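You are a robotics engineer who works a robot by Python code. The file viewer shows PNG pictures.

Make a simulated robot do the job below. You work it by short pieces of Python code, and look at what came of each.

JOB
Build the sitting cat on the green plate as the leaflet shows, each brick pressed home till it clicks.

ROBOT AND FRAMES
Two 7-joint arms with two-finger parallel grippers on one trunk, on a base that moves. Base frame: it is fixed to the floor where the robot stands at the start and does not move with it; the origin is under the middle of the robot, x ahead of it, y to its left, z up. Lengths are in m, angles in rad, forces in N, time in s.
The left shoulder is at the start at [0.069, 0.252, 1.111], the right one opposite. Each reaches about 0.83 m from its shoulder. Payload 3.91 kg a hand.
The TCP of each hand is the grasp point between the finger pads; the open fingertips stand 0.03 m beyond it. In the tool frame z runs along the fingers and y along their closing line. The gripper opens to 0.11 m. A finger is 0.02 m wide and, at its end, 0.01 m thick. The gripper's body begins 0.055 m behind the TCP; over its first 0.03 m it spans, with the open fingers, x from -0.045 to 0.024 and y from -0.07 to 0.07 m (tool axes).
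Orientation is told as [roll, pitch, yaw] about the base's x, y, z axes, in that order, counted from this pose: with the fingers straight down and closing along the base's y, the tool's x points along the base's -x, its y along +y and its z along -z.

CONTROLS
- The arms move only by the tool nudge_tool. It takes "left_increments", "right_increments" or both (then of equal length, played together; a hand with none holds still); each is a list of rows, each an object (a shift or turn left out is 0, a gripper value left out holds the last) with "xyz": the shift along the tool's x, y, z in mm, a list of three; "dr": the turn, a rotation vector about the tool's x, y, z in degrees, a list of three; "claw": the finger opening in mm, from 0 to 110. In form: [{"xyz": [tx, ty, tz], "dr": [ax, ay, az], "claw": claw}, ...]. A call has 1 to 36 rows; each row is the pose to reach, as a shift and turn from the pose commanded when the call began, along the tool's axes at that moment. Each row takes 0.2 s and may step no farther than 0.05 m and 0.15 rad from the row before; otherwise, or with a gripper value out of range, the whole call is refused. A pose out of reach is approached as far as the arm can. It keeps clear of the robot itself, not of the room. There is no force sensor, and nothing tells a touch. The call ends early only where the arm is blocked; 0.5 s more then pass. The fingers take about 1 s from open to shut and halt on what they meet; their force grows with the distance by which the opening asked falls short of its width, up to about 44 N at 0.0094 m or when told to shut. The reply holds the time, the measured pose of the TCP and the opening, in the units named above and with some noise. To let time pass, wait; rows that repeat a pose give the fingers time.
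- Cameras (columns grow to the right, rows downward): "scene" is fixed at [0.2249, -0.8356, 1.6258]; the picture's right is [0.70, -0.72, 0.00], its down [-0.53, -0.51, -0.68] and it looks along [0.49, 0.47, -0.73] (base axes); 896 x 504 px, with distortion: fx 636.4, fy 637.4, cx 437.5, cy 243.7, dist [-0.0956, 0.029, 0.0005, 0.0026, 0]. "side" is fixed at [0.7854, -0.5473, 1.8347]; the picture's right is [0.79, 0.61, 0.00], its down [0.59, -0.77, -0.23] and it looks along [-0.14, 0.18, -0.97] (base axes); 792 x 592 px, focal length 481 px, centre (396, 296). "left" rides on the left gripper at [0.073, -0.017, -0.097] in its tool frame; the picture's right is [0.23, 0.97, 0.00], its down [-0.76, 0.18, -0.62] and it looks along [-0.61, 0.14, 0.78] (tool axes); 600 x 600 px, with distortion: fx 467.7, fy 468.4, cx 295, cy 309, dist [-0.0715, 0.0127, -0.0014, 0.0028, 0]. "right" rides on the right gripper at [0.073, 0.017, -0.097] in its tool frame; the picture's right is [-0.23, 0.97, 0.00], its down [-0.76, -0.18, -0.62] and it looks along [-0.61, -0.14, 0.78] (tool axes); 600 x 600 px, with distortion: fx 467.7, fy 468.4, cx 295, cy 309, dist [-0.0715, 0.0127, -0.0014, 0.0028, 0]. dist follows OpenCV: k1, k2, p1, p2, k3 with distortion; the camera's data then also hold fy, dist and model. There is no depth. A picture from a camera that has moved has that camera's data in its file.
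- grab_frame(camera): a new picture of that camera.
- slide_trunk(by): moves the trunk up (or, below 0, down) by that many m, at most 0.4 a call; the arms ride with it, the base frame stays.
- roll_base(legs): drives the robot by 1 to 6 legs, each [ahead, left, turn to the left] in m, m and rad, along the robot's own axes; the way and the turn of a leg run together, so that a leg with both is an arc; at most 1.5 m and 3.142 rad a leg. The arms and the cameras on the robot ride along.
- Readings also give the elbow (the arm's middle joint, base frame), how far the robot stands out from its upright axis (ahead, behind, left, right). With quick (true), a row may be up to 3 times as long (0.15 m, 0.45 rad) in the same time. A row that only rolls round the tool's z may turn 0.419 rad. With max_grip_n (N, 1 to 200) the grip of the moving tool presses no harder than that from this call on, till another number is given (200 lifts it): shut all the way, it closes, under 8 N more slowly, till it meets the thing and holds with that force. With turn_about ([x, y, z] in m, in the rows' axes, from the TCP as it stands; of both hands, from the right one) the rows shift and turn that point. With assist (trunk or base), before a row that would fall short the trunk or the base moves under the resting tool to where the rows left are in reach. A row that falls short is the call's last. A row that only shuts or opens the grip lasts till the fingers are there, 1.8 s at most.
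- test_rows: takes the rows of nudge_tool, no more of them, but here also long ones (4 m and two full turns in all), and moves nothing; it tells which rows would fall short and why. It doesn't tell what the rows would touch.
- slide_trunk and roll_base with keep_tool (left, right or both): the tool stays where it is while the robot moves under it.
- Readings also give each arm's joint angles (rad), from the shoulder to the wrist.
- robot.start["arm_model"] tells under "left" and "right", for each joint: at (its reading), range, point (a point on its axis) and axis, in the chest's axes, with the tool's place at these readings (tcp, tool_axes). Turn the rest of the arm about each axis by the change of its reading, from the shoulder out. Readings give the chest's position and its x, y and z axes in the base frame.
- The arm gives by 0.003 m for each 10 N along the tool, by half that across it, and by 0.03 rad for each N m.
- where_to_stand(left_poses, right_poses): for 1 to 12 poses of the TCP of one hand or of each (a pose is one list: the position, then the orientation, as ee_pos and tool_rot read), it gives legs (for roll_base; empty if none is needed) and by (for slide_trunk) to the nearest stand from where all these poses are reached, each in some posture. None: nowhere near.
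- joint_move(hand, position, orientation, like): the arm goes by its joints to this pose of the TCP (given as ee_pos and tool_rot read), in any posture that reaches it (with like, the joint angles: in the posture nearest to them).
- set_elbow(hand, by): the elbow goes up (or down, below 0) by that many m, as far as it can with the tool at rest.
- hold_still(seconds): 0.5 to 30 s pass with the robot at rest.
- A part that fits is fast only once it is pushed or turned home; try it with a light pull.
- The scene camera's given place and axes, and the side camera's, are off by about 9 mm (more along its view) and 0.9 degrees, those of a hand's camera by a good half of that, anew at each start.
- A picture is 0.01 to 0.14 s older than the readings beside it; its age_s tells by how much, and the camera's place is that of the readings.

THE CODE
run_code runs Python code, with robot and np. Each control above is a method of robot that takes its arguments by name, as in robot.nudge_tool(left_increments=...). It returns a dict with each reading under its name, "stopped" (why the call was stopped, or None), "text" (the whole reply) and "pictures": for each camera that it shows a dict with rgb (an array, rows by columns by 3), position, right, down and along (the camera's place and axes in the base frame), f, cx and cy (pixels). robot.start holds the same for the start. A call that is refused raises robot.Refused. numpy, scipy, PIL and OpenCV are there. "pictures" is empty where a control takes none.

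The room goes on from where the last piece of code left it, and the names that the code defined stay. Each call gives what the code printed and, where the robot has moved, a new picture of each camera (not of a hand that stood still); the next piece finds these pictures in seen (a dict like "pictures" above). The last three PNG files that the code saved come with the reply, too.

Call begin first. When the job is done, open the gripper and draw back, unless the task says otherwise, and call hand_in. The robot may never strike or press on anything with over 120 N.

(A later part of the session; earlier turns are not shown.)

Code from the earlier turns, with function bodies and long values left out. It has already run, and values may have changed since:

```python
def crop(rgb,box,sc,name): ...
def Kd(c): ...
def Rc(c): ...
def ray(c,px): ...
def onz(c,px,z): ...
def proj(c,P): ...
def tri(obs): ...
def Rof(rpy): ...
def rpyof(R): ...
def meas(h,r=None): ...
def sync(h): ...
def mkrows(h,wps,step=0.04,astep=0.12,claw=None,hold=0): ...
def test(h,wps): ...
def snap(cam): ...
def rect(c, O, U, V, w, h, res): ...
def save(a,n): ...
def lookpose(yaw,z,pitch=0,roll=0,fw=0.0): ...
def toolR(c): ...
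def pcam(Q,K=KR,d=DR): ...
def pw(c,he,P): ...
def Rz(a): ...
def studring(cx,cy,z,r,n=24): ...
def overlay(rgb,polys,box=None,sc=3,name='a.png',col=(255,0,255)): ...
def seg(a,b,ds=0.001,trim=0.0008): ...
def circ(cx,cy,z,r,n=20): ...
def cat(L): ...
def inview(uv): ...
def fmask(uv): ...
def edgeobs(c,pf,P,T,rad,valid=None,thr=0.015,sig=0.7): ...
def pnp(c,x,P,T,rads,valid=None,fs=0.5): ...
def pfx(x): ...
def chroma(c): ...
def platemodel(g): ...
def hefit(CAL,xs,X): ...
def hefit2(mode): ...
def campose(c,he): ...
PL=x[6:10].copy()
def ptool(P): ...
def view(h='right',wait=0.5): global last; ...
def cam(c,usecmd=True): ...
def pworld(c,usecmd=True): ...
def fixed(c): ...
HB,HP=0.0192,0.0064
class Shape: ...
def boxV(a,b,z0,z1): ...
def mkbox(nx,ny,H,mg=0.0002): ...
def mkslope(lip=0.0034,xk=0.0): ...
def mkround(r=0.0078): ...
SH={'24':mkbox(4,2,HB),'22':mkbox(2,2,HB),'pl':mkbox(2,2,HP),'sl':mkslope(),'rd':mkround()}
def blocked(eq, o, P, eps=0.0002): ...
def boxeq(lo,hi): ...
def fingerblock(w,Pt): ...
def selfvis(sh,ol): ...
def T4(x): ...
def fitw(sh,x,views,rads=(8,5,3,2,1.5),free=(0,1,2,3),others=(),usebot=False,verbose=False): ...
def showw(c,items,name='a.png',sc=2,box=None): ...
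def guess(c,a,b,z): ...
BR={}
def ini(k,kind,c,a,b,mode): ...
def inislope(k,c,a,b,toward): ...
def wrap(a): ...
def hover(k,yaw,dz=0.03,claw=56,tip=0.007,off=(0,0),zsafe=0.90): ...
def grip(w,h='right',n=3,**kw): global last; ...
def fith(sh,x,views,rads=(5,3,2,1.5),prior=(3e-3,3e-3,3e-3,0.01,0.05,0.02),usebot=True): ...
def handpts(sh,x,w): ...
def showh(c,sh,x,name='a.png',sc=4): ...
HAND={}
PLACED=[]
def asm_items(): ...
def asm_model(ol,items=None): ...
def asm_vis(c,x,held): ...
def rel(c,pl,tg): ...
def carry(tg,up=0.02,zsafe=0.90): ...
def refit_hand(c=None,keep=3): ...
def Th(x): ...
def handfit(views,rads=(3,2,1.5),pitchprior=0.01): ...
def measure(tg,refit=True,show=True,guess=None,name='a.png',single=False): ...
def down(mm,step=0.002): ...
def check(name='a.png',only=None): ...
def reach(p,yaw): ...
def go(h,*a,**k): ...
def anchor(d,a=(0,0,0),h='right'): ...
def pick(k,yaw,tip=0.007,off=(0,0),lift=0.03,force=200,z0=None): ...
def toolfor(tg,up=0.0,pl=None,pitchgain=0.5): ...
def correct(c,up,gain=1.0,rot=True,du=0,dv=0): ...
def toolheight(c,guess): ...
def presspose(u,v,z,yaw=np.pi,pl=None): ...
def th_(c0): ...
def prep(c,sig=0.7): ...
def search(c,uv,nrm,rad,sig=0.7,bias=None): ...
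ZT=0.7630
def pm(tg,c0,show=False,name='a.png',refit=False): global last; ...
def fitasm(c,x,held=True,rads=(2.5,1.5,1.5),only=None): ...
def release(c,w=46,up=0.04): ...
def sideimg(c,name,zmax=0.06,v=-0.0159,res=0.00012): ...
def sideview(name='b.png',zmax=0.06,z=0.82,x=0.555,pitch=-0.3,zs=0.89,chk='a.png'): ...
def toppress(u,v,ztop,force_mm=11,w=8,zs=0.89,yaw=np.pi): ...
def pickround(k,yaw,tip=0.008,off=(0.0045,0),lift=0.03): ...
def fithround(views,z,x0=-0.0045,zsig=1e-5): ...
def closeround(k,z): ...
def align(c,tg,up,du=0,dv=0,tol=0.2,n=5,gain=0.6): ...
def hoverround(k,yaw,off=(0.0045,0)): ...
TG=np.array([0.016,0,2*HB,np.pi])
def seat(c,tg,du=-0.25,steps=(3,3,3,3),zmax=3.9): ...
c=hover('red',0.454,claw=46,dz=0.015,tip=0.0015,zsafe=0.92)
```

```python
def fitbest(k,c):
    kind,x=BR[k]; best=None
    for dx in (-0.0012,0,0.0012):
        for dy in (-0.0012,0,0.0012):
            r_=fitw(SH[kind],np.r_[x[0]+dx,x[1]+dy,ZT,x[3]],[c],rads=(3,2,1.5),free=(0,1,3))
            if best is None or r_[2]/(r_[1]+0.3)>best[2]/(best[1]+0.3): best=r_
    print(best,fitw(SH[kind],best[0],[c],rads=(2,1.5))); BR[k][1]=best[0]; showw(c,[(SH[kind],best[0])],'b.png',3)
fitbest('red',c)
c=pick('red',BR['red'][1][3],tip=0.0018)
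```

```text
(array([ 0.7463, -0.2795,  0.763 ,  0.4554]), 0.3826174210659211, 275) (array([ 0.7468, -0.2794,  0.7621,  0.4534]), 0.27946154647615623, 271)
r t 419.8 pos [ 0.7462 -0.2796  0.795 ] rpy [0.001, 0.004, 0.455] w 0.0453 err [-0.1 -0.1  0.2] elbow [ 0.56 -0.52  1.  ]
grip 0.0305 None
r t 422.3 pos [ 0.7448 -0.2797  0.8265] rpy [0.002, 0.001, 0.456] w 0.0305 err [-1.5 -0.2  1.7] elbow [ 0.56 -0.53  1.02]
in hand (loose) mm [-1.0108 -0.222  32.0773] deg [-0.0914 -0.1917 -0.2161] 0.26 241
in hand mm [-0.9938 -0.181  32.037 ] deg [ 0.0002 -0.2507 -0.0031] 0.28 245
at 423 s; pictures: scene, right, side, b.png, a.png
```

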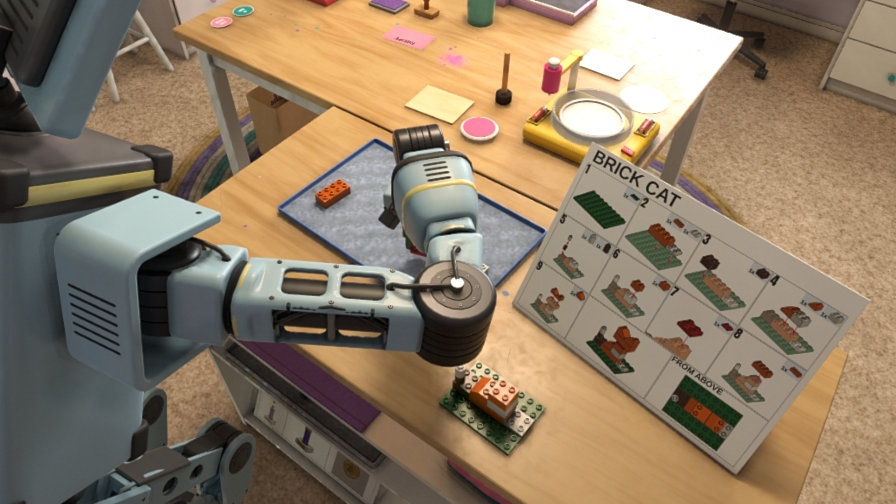

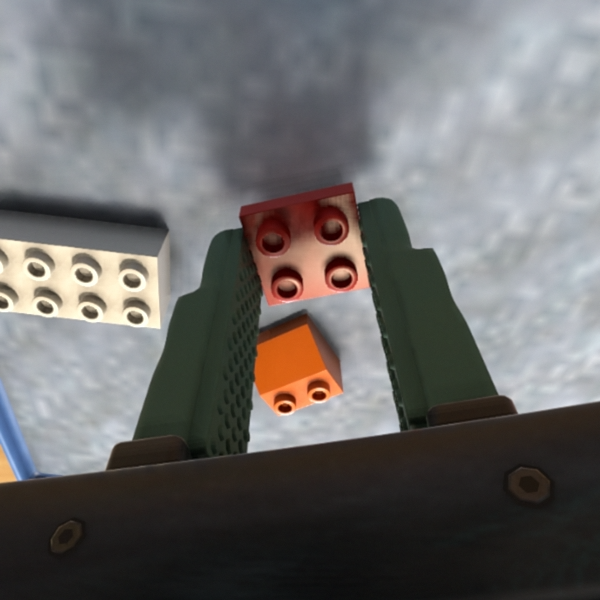

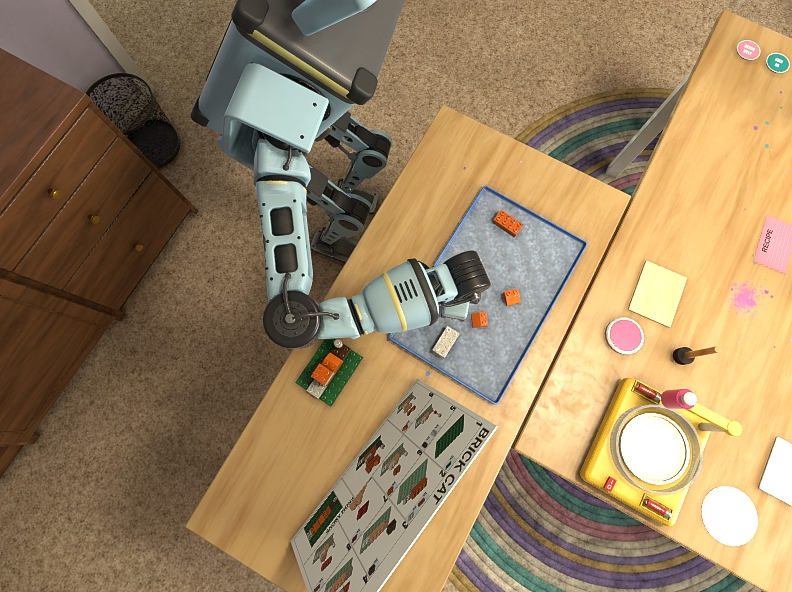

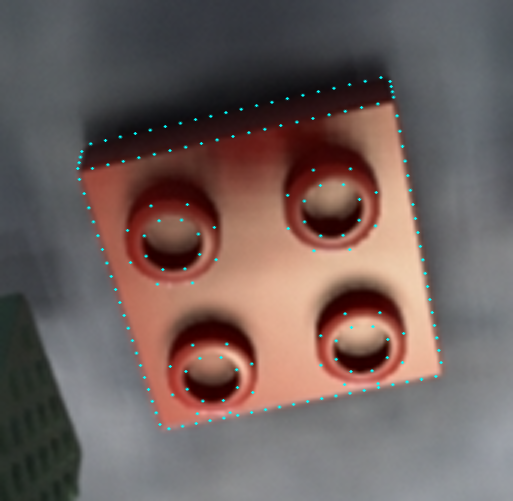

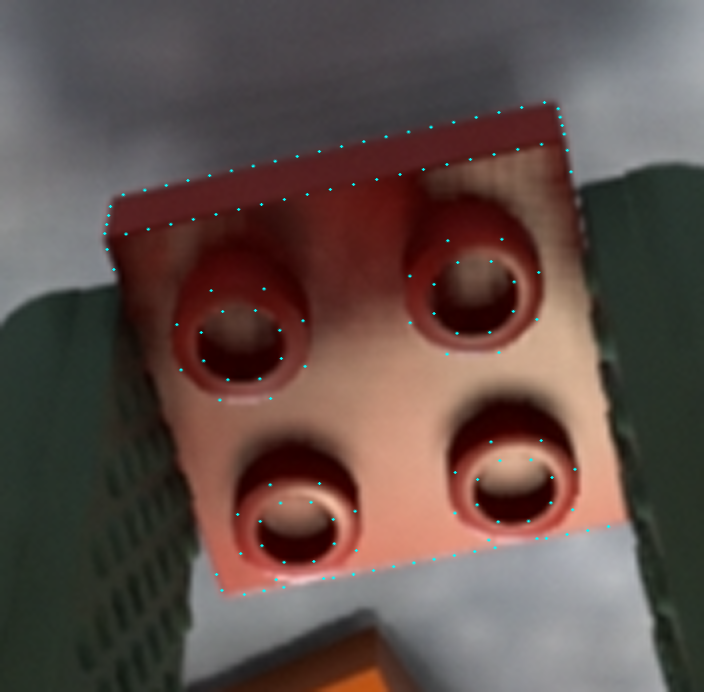

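```python
TG=np.array([0.016,0,3*HB,np.pi])
carry(TG,0.014,zsafe=0.92); c=measure(TG,show=False)
correct(c,0.0085,gain=0.8,du=-0.25); c=measure(TG,show=False,refit=False)
correct(c,0.006,gain=0.5,rot=False,du=-0.25); c=measure(TG,refit=False)
```

```text
r t 427.6 pos [ 0.6211 -0.5759  0.8687] rpy [0.0, 0.0, 1.644] w 0.0305 err [ 0.5  0.6 -0.7] elbow [ 0.32 -0.61  1.1 ]
  hand mm [-0.96 -0.17 32.01] deg [ 0.   -0.47 -0.  ] 0.25 497
  plate-PL mm [0.16 0.49 1.18] deg -0.01 0.29 1703 | brick off target (u,v,z) mm [ 0.49 -0.22 12.84] deg [-0.04  0.38 -0.23]
r t 428.8 pos [ 0.621  -0.5763  0.8651] rpy [0.0, 0.002, 1.654] w 0.0305 err [ 0.3 -0.5  0.1] elbow [ 0.31 -0.61  1.1 ]
  plate-PL mm [-0.32  0.67  0.52] deg 0.01 0.26 1717 | brick off target (u,v,z) mm [-0.03  0.39  9.17] deg [-0.05  0.48  0.26]
r t 429.8 pos [ 0.6209 -0.5754  0.8627] rpy [0.0, 0.002, 1.654] w 0.0305 err [0.4 0.3 0.8] elbow [ 0.31 -0.61  1.1 ]
  plate-PL mm [-0.42  0.73  0.36] deg 0.03 0.27 1750 | brick off target (u,v,z) mm [-0.05  0.33  6.16] deg [0.03 0.45 0.24]
at 430 s; pictures: scene, right, side, a.png
```

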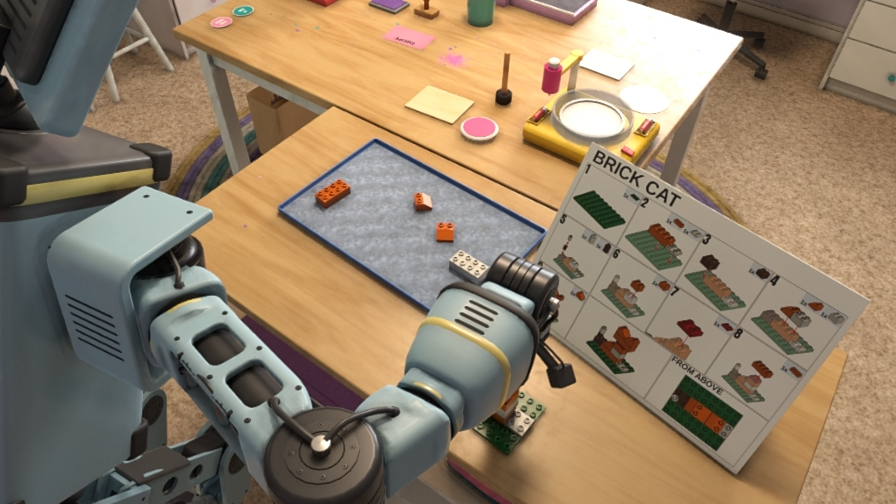

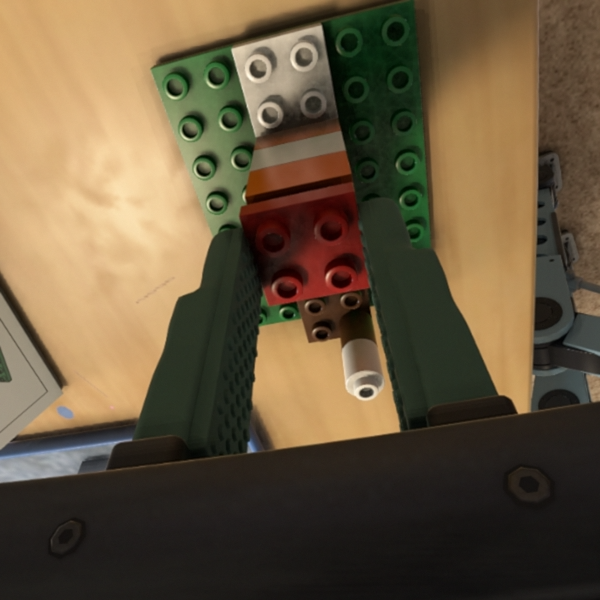

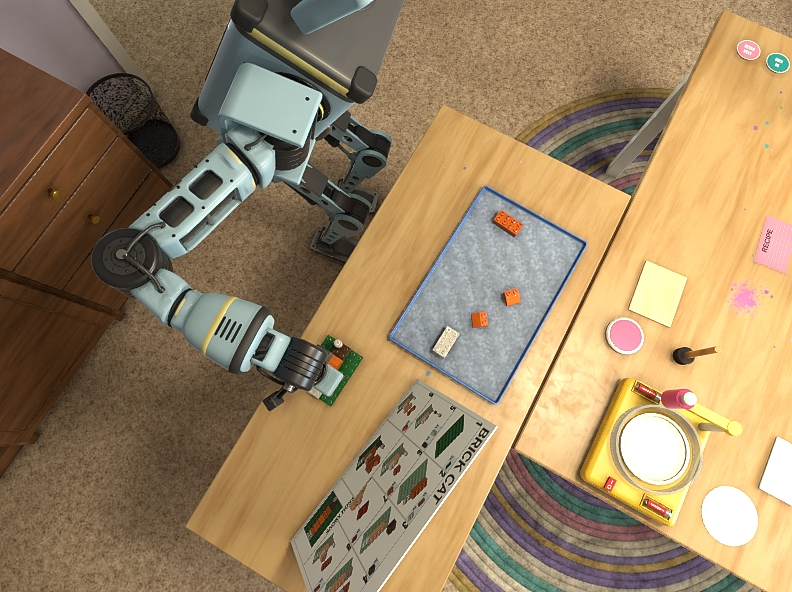

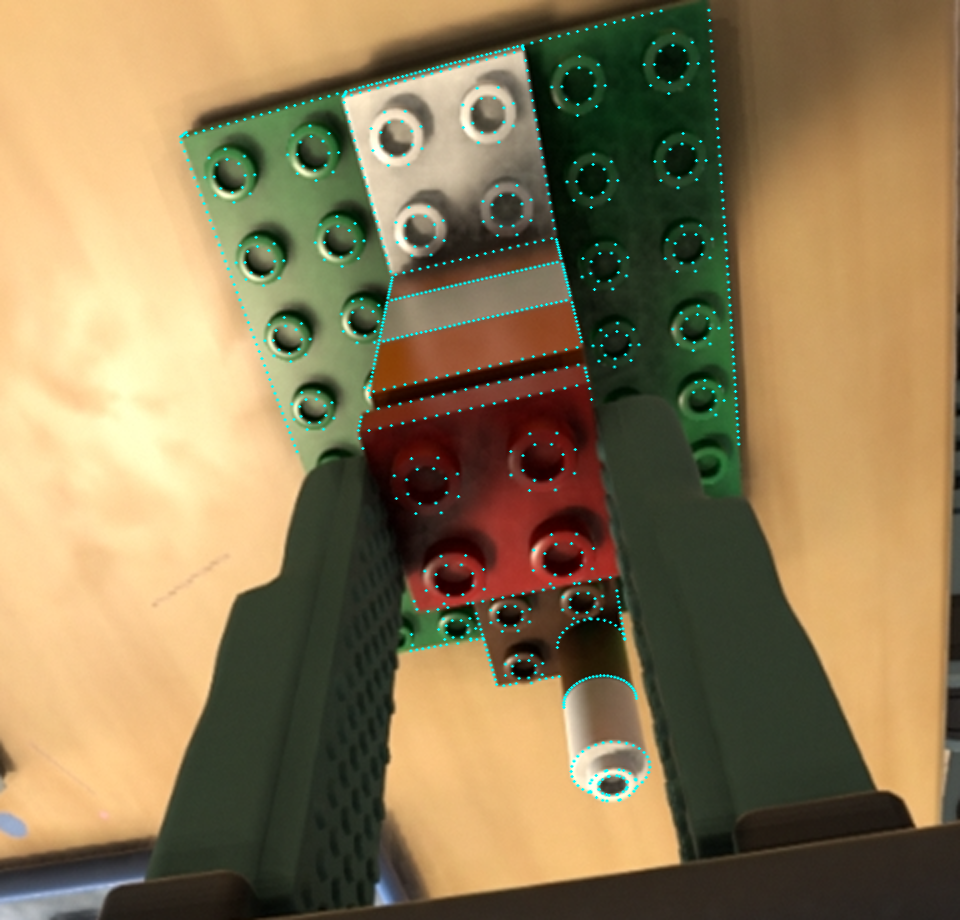

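```python
c=seat(c,TG,steps=(3,3,3))
```

```text
r t 430.8 pos [ 0.6194 -0.5758  0.8595] rpy [-0.003, 0.003, 1.652] w 0.0305 err [-0.9 -0.2  1.3] elbow [ 0.32 -0.61  1.1 ]
  plate-PL mm [ 0.22  0.91 -0.8 ] deg -0.14 0.29 1761 | brick off target (u,v,z) mm [ 0.03 -0.47  3.66] deg [0.09 0.28 0.27]
r t 432.0 pos [ 0.6194 -0.5758  0.8595] rpy [-0.003, 0.004, 1.652] w 0.0305 err [-0.9 -0.2  4.3] elbow [ 0.32 -0.61  1.1 ]
  plate-PL mm [ 0.17  0.89 -3.77] deg -0.13 0.28 1760 | brick off target (u,v,z) mm [ 0.04 -0.45  3.63] deg [0.04 0.25 0.23]
r t 433.7 pos [ 0.6194 -0.5757  0.8595] rpy [-0.004, 0.003, 1.65] w 0.0305 err [-0.9 -0.1  7.3] elbow [ 0.32 -0.61  1.1 ]
  plate-PL mm [-0.31  0.14 -2.92] deg -0.02 0.31 1758 | brick off target (u,v,z) mm [-0.65  0.11 -0.22] deg [0.13 0.19 0.17]
r t 435.4 pos [ 0.6198 -0.5744  0.8544] rpy [-0.004, 0.004, 1.651] w 0.0305 err [-0.5  1.2  5.2] elbow [ 0.32 -0.61  1.1 ]
  plate-PL mm [-0.29  0.18 -5.69] deg 0.0 0.29 1755 | brick off target (u,v,z) mm [-0.58  0.08 -0.46] deg [0.13 0.14 0.16]
at 436 s; pictures: scene, right, side
```

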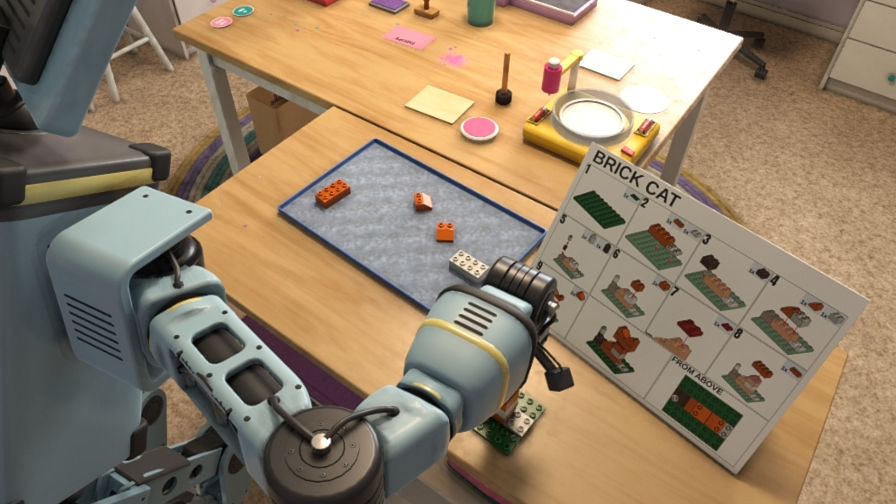

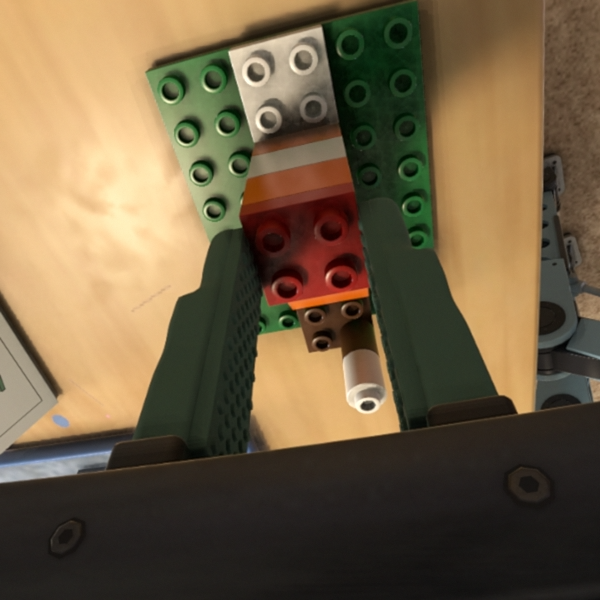

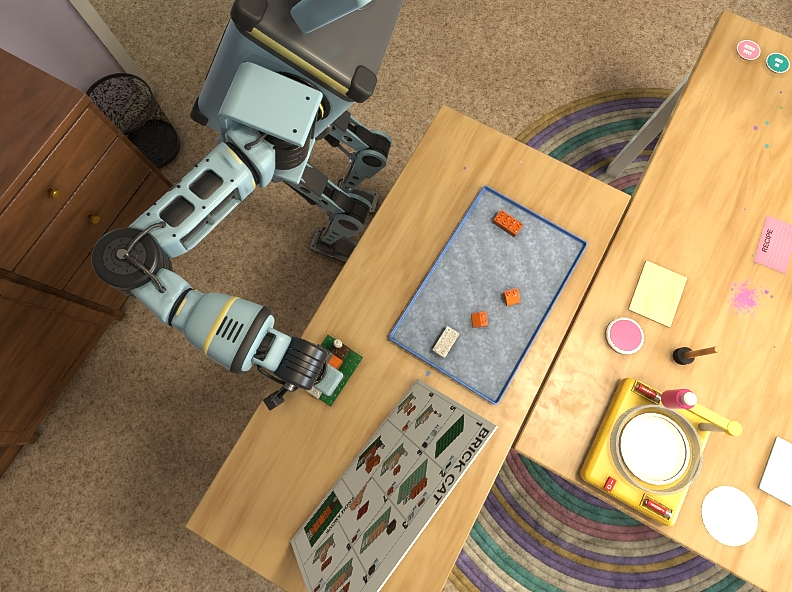

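```python
release(c,up=0.03); PLACED.append(('red','pl',TG.copy()))
c=check('b.png',only=['red']); PL[[0,1,3]]=c['pl'][[0,1,3]]
c=toppress(0.016,0,3*HB+HP,force_mm=11,w=8,zs=0.88)
c=hover('o24a',0.008,claw=46,dz=0.022,tip=0.007,zsafe=0.93)
```

```text
r t 437.3 pos [ 0.6199 -0.5745  0.8545] rpy [-0.002, 0.003, 1.653] w 0.0305 err [-0.4  1.1 -0.1] elbow [ 0.32 -0.61  1.1 ]
grip 0.0458 None
r t 439.5 pos [ 0.6187 -0.5745  0.8845] rpy [-0.002, 0.003, 1.653] w 0.0458 err [-1.6  1.1 -0.1] elbow [ 0.31 -0.61  1.1 ]
  plate-PL mm [-0.57  0.04  0.77] deg 0.15 0.24 1106
   red dz only 0.58 0.29 282 | free [-0.35  0.02 -0.12] 0.15 0.19
  tip in plate frame mm [16.48 -0.37 73.04] plate-PL [0.29 0.38 0.46] 0.28 1639
  tip in plate frame mm [15.98  0.25 68.75] plate-PL [0.02 0.22 0.21] 0.27 1643
r t 444.1 pos [ 0.6202 -0.5741  0.8643] rpy [-0.003, 0.0, 1.653] w 0.0071 err [-0.2  1.1  6.2] elbow [ 0.32 -0.61  1.1 ]
  tip in plate frame mm [15.95  0.37 68.22] plate-PL [-0.08  0.22 -5.87] 0.25 1644
r t 445.5 pos [ 0.6201 -0.574   0.8642] rpy [-0.004, 0.002, 1.653] w 0.0071 err [-0.3  1.2 10.5] elbow [ 0.32 -0.61  1.1 ]
  tip in plate frame mm [16.06  0.33 68.2 ] plate-PL [ -0.01   0.38 -10.25] 0.24 1642
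r t 452.9 pos [ 0.7377 -0.0377  0.8221] rpy [-0.001, -0.006, 0.007] w 0.0462 err [-0.8 -0.5  0.1] elbow [ 0.66 -0.34  1.  ]
o24a fit [ 0.7391 -0.0382  0.763   0.0089] 0.28 515 free z [ 0.7393 -0.0383  0.7626  0.0088] 0.26
at 453 s; pictures: scene, right, side, b.png, a.png
```

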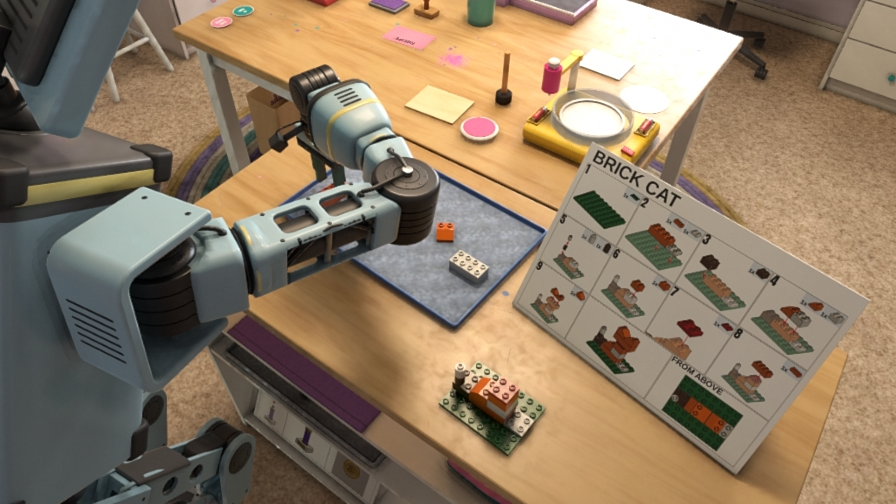

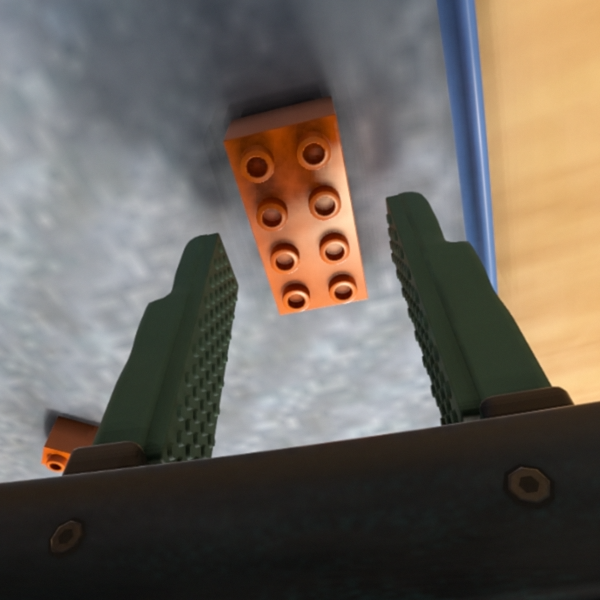

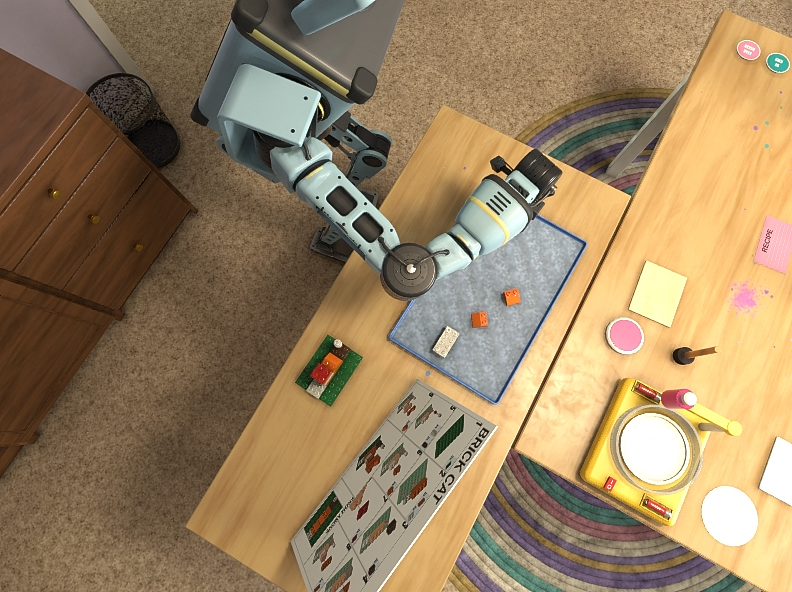

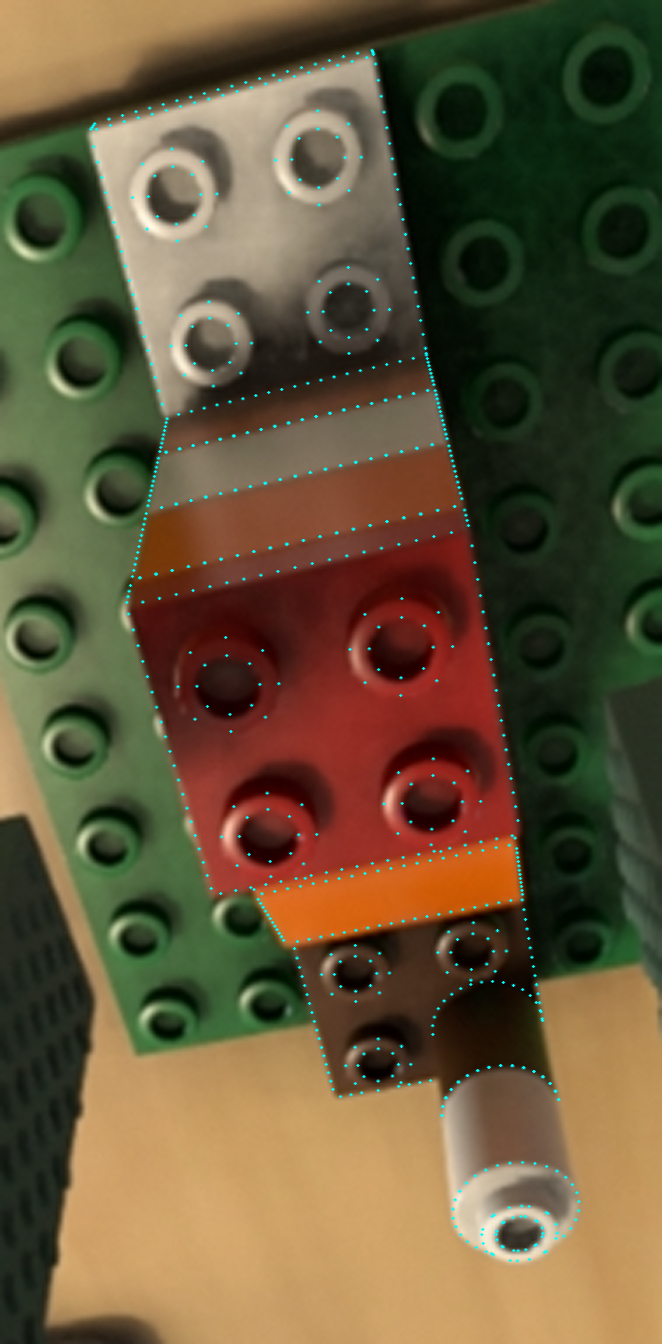

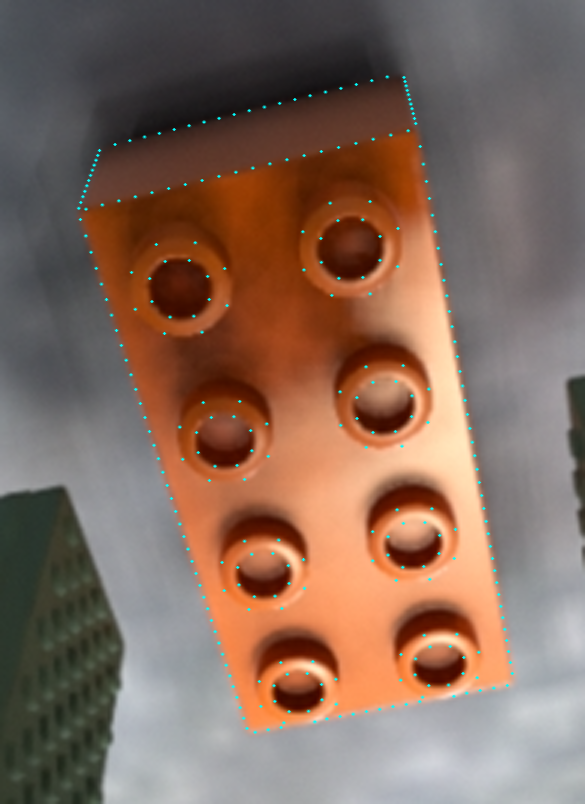

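```python
c=pick('o24a',0.0089,tip=0.007)
TG=np.array([0.016,0,3*HB+HP,np.pi])
carry(TG,0.014,zsafe=0.93); c=measure(TG,show=False)
correct(c,0.0085,gain=0.8,du=-0.45); c=measure(TG,show=False,refit=False)
correct(c,0.006,gain=0.5,rot=False,du=-0.45); c=measure(TG,refit=False,name='b.png')
```

```text
r t 454.4 pos [ 0.7383 -0.037   0.8013] rpy [0.0, -0.006, 0.007] w 0.0462 err [-0.8  1.2  1.3] elbow [ 0.65 -0.34  1.  ]
grip 0.0302 None
r t 456.5 pos [ 0.7372 -0.0387  0.8317] rpy [0.0, -0.006, 0.007] w 0.0302 err [-1.9 -0.5  1.7] elbow [ 0.66 -0.34  1.01]
in hand (loose) mm [ 0.1302 -0.2299 37.3827] deg [-0.251   0.1762 -0.1406] 0.23 464
in hand mm [ 0.1496 -0.1374 37.3379] deg [-0.0008  0.1789 -0.101 ] 0.24 465
r t 463.2 pos [ 0.6197 -0.5759  0.8805] rpy [0.0, -0.002, 1.647] w 0.0302 err [-0.3 -0.4 -0.6] elbow [ 0.31 -0.61  1.07]
  hand mm [ 0.18 -0.14 37.32] deg [ 0.    0.2  -0.18] 0.26 926
  plate-PL mm [0.1  0.84 0.78] deg -0.07 0.24 1115 | brick off target (u,v,z) mm [ 0.84 -0.14 13.24] deg [-0.   -0.09 -0.33]
r t 464.7 pos [ 0.6193 -0.5742  0.877 ] rpy [0.0, -0.001, 1.656] w 0.0302 err [-0.8  0.2  0.7] elbow [ 0.32 -0.62  1.08]
  plate-PL mm [-0.1   0.42  0.64] deg -0.11 0.25 1119 | brick off target (u,v,z) mm [-0.58  0.19  8.64] deg [-0.03 -0.06  0.15]
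r t 465.7 pos [ 0.6194 -0.5743  0.873 ] rpy [0.0, -0.001, 1.656] w 0.0302 err [-0.6  0.2 -0.7] elbow [ 0.32 -0.62  1.08]
  plate-PL mm [-0.38  0.35  0.07] deg -0.09 0.25 1119 | brick off target (u,v,z) mm [-0.59  0.31  6.57] deg [-0.11 -0.03  0.17]
at 466 s; pictures: scene, right, side, a.png, b.png
```

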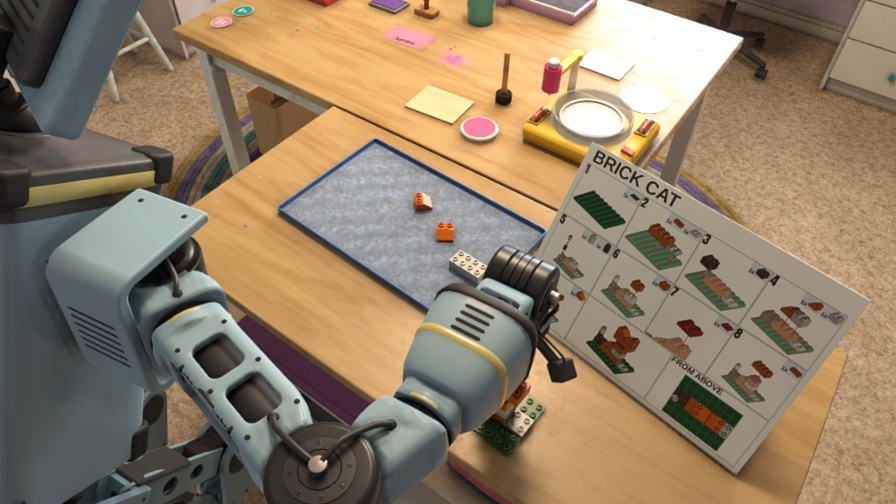

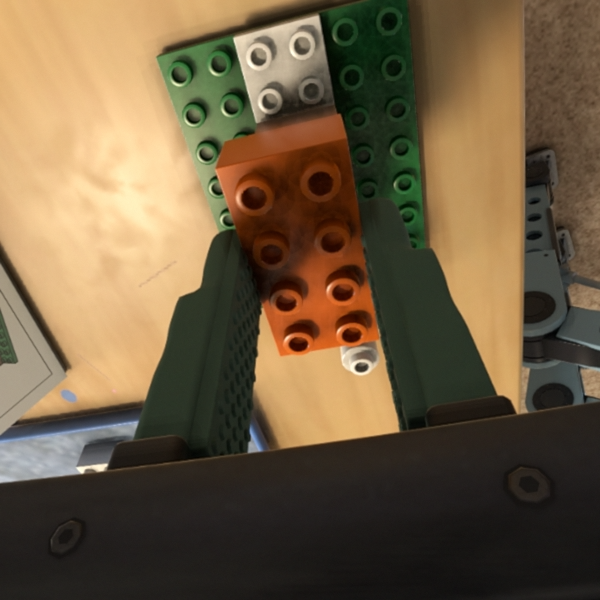

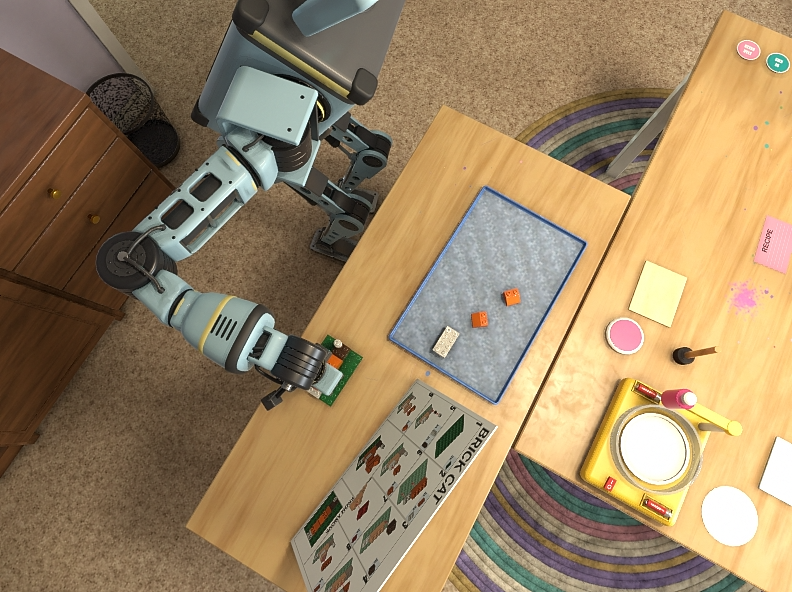

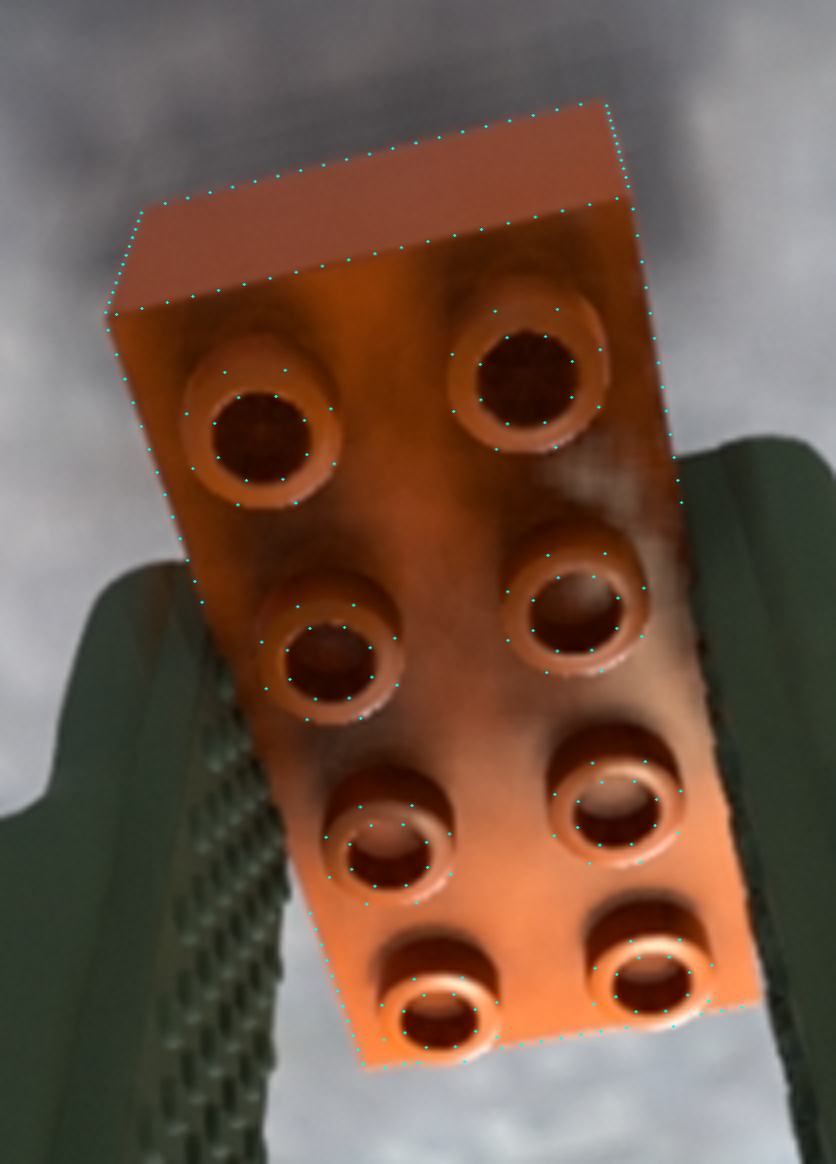

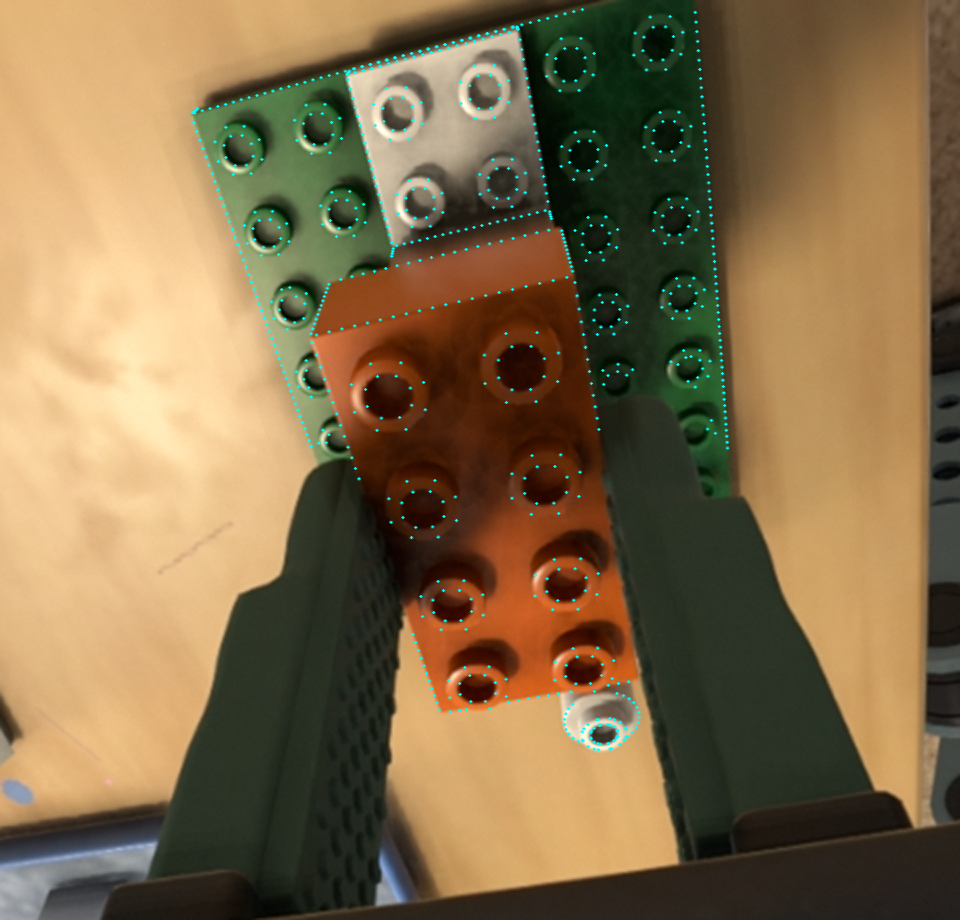

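```python
def seat(c,tg,du=-0.45,steps=(3,3,3,2),zmax=3.7,gain=0.3):
    correct(c,0.0022,gain=gain,rot=False,du=du); c=measure(tg,show=False,refit=False)
    if c['d'][2]<zmax and abs(c['d'][0]-du)<0.5 and abs(c['d'][1])<0.35:
        for d in steps:
            down(d); c=pm(tg,c)
    else: print('NOT ENTERED')
    return c
c=seat(c,TG)
```

```text
r t 466.9 pos [ 0.6204 -0.5756  0.8718] rpy [-0.002, -0.001, 1.656] w 0.0302 err [ 0.5 -1.   2.5] elbow [ 0.32 -0.62  1.08]
  plate-PL mm [-0.2   0.59 -0.87] deg -0.03 0.23 1118 | brick off target (u,v,z) mm [-0.31  0.08  3.14] deg [-0.01 -0.06  0.1 ]
r t 468.1 pos [ 0.6203 -0.5755  0.8713] rpy [-0.003, 0.001, 1.656] w 0.0302 err [ 0.4 -0.9  5. ] elbow [ 0.32 -0.62  1.08]
  plate-PL mm [-0.15  0.54 -3.36] deg -0.01 0.23 1116 | brick off target (u,v,z) mm [-0.32  0.09  2.63] deg [ 0.1  -0.11  0.07]
r t 469.8 pos [ 0.6194 -0.5747  0.8674] rpy [-0.004, -0.001, 1.655] w 0.0302 err [-0.5 -0.1  4.1] elbow [ 0.32 -0.62  1.08]
  plate-PL mm [-0.09  0.44 -3.86] deg 0.04 0.24 1077 | brick off target (u,v,z) mm [-0.36  0.07  0.12] deg [ 0.16 -0.2   0.04]
r t 471.5 pos [ 0.6193 -0.5747  0.8671] rpy [-0.004, -0.003, 1.655] w 0.0302 err [-0.6 -0.1  6.8] elbow [ 0.32 -0.62  1.08]
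  plate-PL mm [-0.08  0.45 -6.57] deg 0.04 0.24 1077 | brick off target (u,v,z) mm [-0.39  0.06 -0.16] deg [ 0.16 -0.16  0.03]
r t 473.2 pos [ 0.6193 -0.5747  0.867 ] rpy [-0.004, -0.001, 1.655] w 0.0302 err [-0.6 -0.1  8.7] elbow [ 0.32 -0.62  1.08]
  plate-PL mm [-0.05  0.44 -8.55] deg 0.04 0.24 1073 | brick off target (u,v,z) mm [-0.39  0.04 -0.18] deg [ 0.18 -0.18  0.03]
at 474 s; pictures: scene, right, side
```

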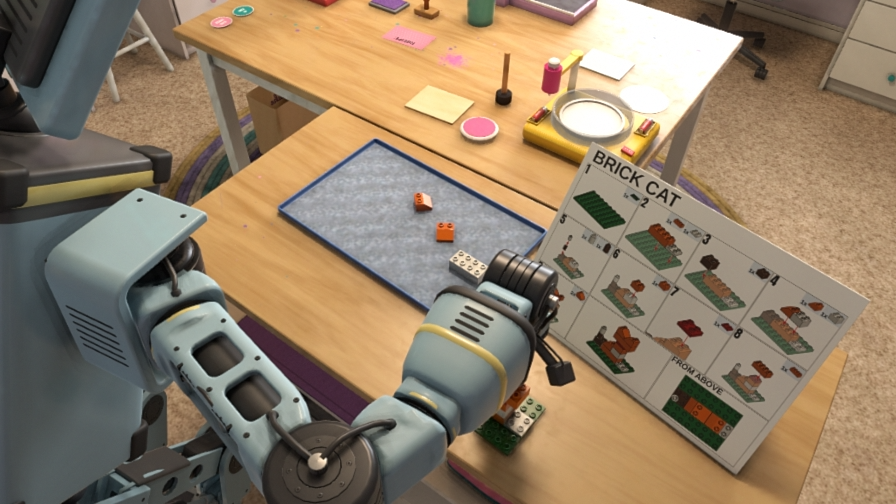

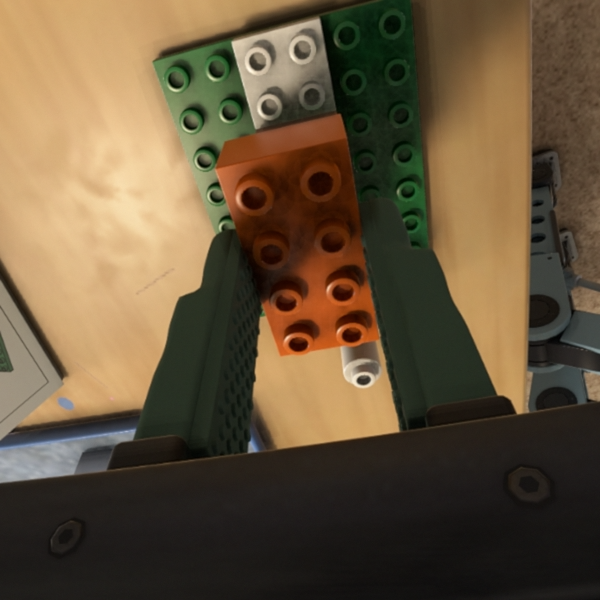

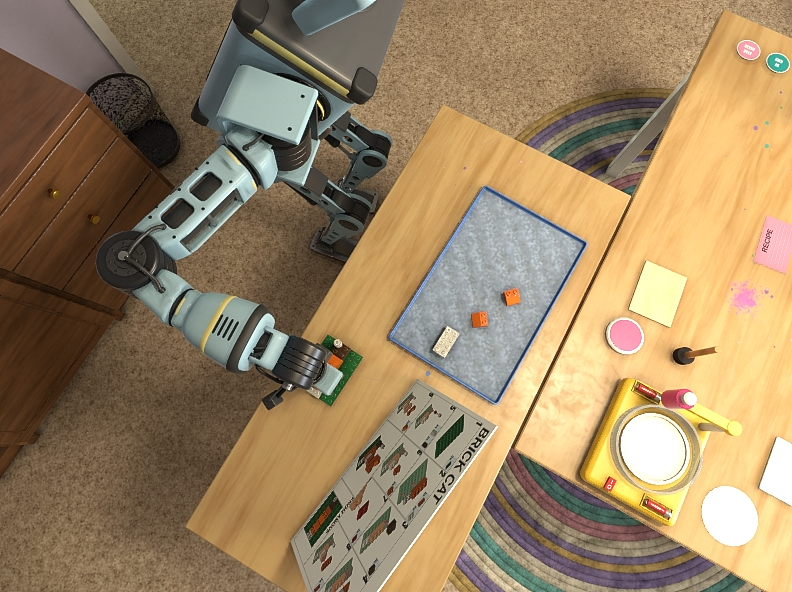

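```python
release(c,up=0.03); PLACED.append(('o24a','24',TG.copy()))
c=check(None,only=['o24a']); PL[[0,1,3]]=c['pl'][[0,1,3]]
c=toppress(0.016,0,4*HB+HP,force_mm=10,w=8,zs=0.895)
print(BR['s3'],BR['s2'])
BR['s3'][1]=np.array([0.817,-0.268,ZT,3.875])
c=hover('s3',3.875-np.pi,claw=46,dz=0.022,tip=0.006,zsafe=0.94); fitbest('s3',c)
```

```text
r t 475.5 pos [ 0.6195 -0.5747  0.8671] rpy [-0.002, -0.003, 1.655] w 0.0302 err [-0.4 -0.1  0.5] elbow [ 0.31 -0.61  1.08]
grip 0.0466 None
r t 478.2 pos [ 0.6183 -0.5745  0.8971] rpy [-0.004, -0.003, 1.655] w 0.0466 err [-1.6  0.1  0.5] elbow [ 0.31 -0.62  1.08]
  plate-PL mm [ 0.13  0.86 -0.53] deg -0.07 0.22 996
   o24a dz only 1.06 0.43 508 | free [-0.41  0.1   0.25] 0.03 0.25
  tip in plate frame mm [15.67 -0.21 92.77] plate-PL [ 0.27 -0.26 -0.07] 0.28 1394
  tip in plate frame mm [15.81 -0.24 87.54] plate-PL [ 0.46 -0.36  0.1 ] 0.29 1348
r t 482.8 pos [ 0.6189 -0.5755  0.8829] rpy [-0.006, 0.001, 1.646] w 0.009 err [-1.6 -0.6  5.5] elbow [ 0.32 -0.61  1.08]
  tip in plate frame mm [15.91 -0.13 87.43] plate-PL [ 0.39 -0.36 -5.79] 0.28 1362
r t 484.2 pos [ 0.6189 -0.5754  0.8829] rpy [-0.006, 0.004, 1.647] w 0.009 err [-1.6 -0.5  9.5] elbow [ 0.32 -0.61  1.08]
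  tip in plate frame mm [15.89 -0.13 87.36] plate-PL [ 0.43 -0.42 -9.73] 0.29 1358
['sl', array([ 0.817 , -0.2675,  0.7632,  3.8781])] ['sl', array([ 0.8462, -0.1803,  0.7632, -0.6476])]
r t 490.7 pos [ 0.8169 -0.2684  0.8214] rpy [0.0, -0.001, 0.732] w 0.0453 err [-0.1 -0.4  0.4] elbow [ 0.6  -0.48  1.01]
s3 fit [ 0.8168 -0.2682  0.763   3.8739] 0.23 179 free z [ 0.8169 -0.2681  0.7626  3.8713] 0.2
(array([ 0.8186, -0.2666,  0.763 ,  3.8766]), 0.23521180865641675, 272) (array([ 0.8187, -0.2666,  0.7629,  3.8759]), 0.23106690887145365, 270)
at 491 s; pictures: scene, right, side, a.png, b.png
```

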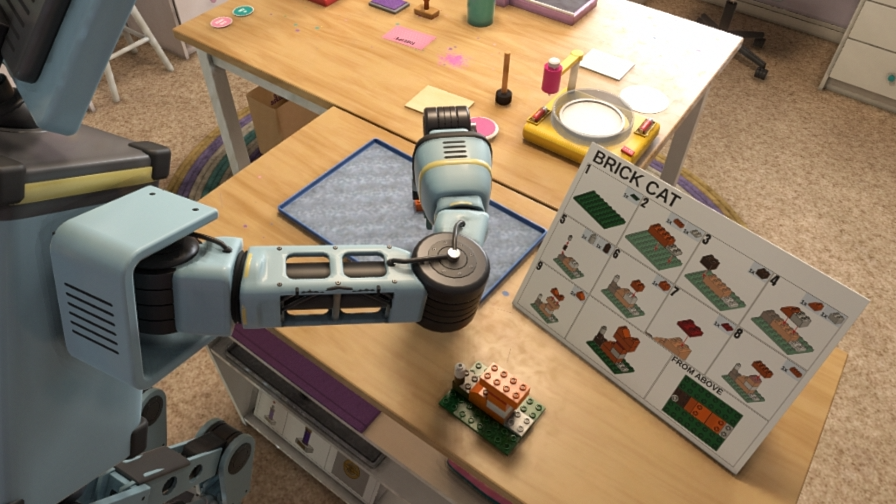

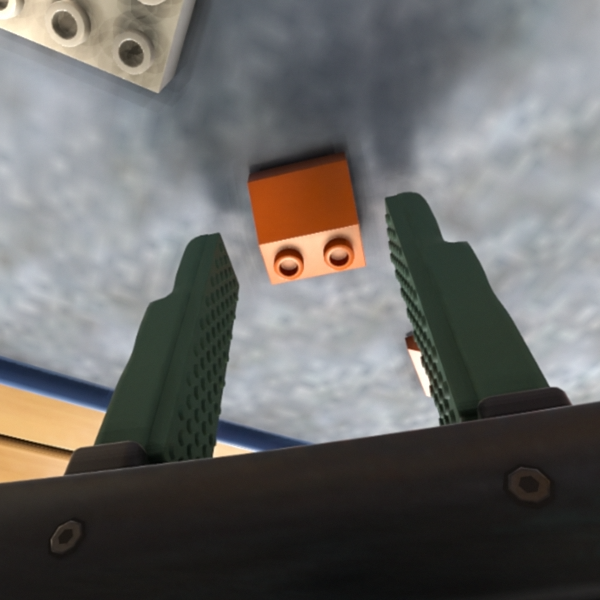

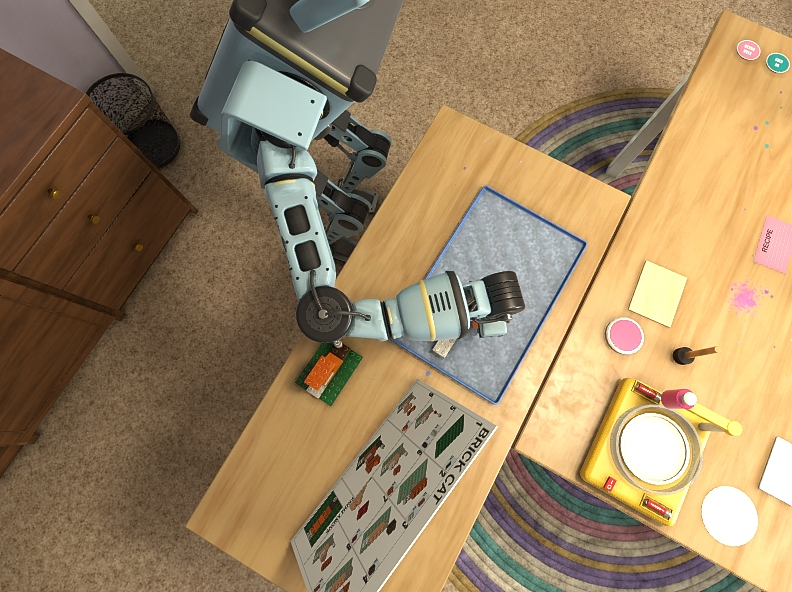

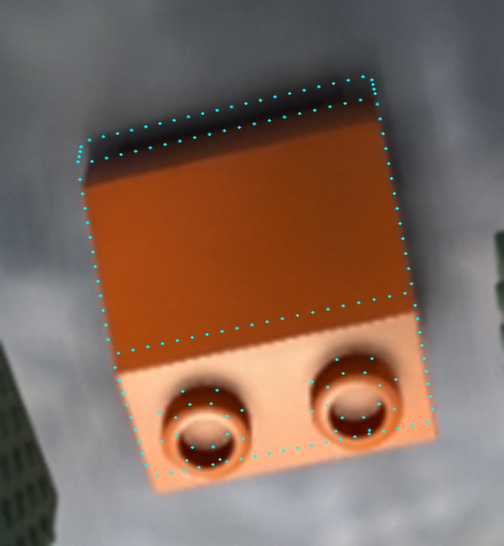

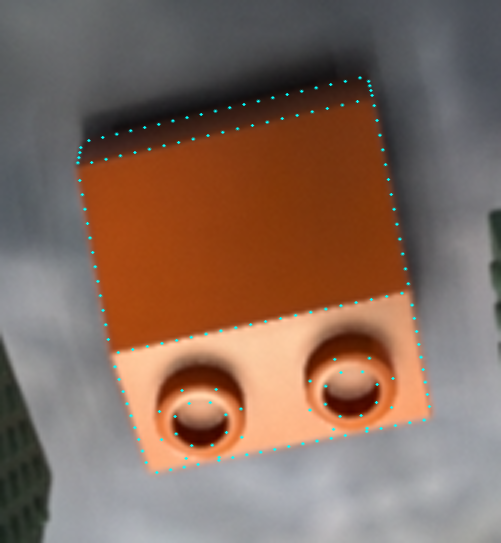

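```python
c=pick('s3',BR['s3'][1][3]-np.pi,tip=0.005,off=(0.001,0))
TG=np.array([0.0,0,4*HB+HP,0.0])
print(rpyof(toolfor(TG)[1]),HAND['x'])
assert abs(rpyof(toolfor(TG)[1])[2]-1.65)<0.05
carry(TG,0.014,zsafe=0.94); c=measure(TG,show=False)
correct(c,0.0085,gain=0.8,du=-0.3); c=measure(TG,show=False,refit=False)
correct(c,0.006,gain=0.5,rot=False,du=-0.3); c=measure(TG,refit=False,name='b.png')
```

```text
r t 492.2 pos [ 0.8173 -0.2681  0.798 ] rpy [0.002, -0.001, 0.732] w 0.0453 err [-0.6 -0.8  0. ] elbow [ 0.6  -0.48  1.  ]
grip 0.0308 None
r t 494.6 pos [ 0.8168 -0.2678  0.829 ] rpy [0.003, 0.0, 0.732] w 0.0308 err [-1.1 -0.5  1. ] elbow [ 0.6  -0.48  1.01]
in hand (loose) mm [-0.5971 -0.2473 34.4436] deg [   0.0667    0.6604 -180.273 ] 0.19 235
in hand mm [-0.6106 -0.2258 34.4421] deg [   0.0013    0.5377 -180.0081] 0.21 234
[ 0.     -0.0047  1.6495] [-0.0006 -0.0002  0.0344  0.      0.0094 -3.1417]
r t 500.2 pos [ 0.6179 -0.5593  0.8964] rpy [-0.001, -0.006, 1.647] w 0.0308 err [-1.   0.2 -1. ] elbow [ 0.32 -0.61  1.1 ]
  hand mm [-0.64 -0.24 34.53] deg [   0.      0.52 -180.25] 0.24 458
  plate-PL mm [-0.55  0.07  0.39] deg 0.15 0.35 1157 | brick off target (u,v,z) mm [ 0.12  0.59 13.52] deg [ 0.04 -0.32 -0.54]
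r t 501.3 pos [ 0.6167 -0.5587  0.8922] rpy [-0.001, -0.004, 1.657] w 0.0308 err [-1.7  0.6 -0.2] elbow [ 0.31 -0.61  1.1 ]
  plate-PL mm [-0.29 -0.24  0.13] deg 0.14 0.32 1146 | brick off target (u,v,z) mm [-0.53 -0.14  8.76] deg [-0.02 -0.21 -0.04]
r t 502.3 pos [ 0.6176 -0.5589  0.888 ] rpy [-0.003, -0.004, 1.657] w 0.0308 err [-0.9  0.5 -1.6] elbow [ 0.31 -0.61  1.1 ]
  plate-PL mm [-0.09 -0.44  0.47] deg 0.14 0.36 1192 | brick off target (u,v,z) mm [-0.6  -0.21  5.66] deg [ 0.07 -0.26 -0.02]
at 503 s; pictures: scene, right, side, a.png, b.png
```

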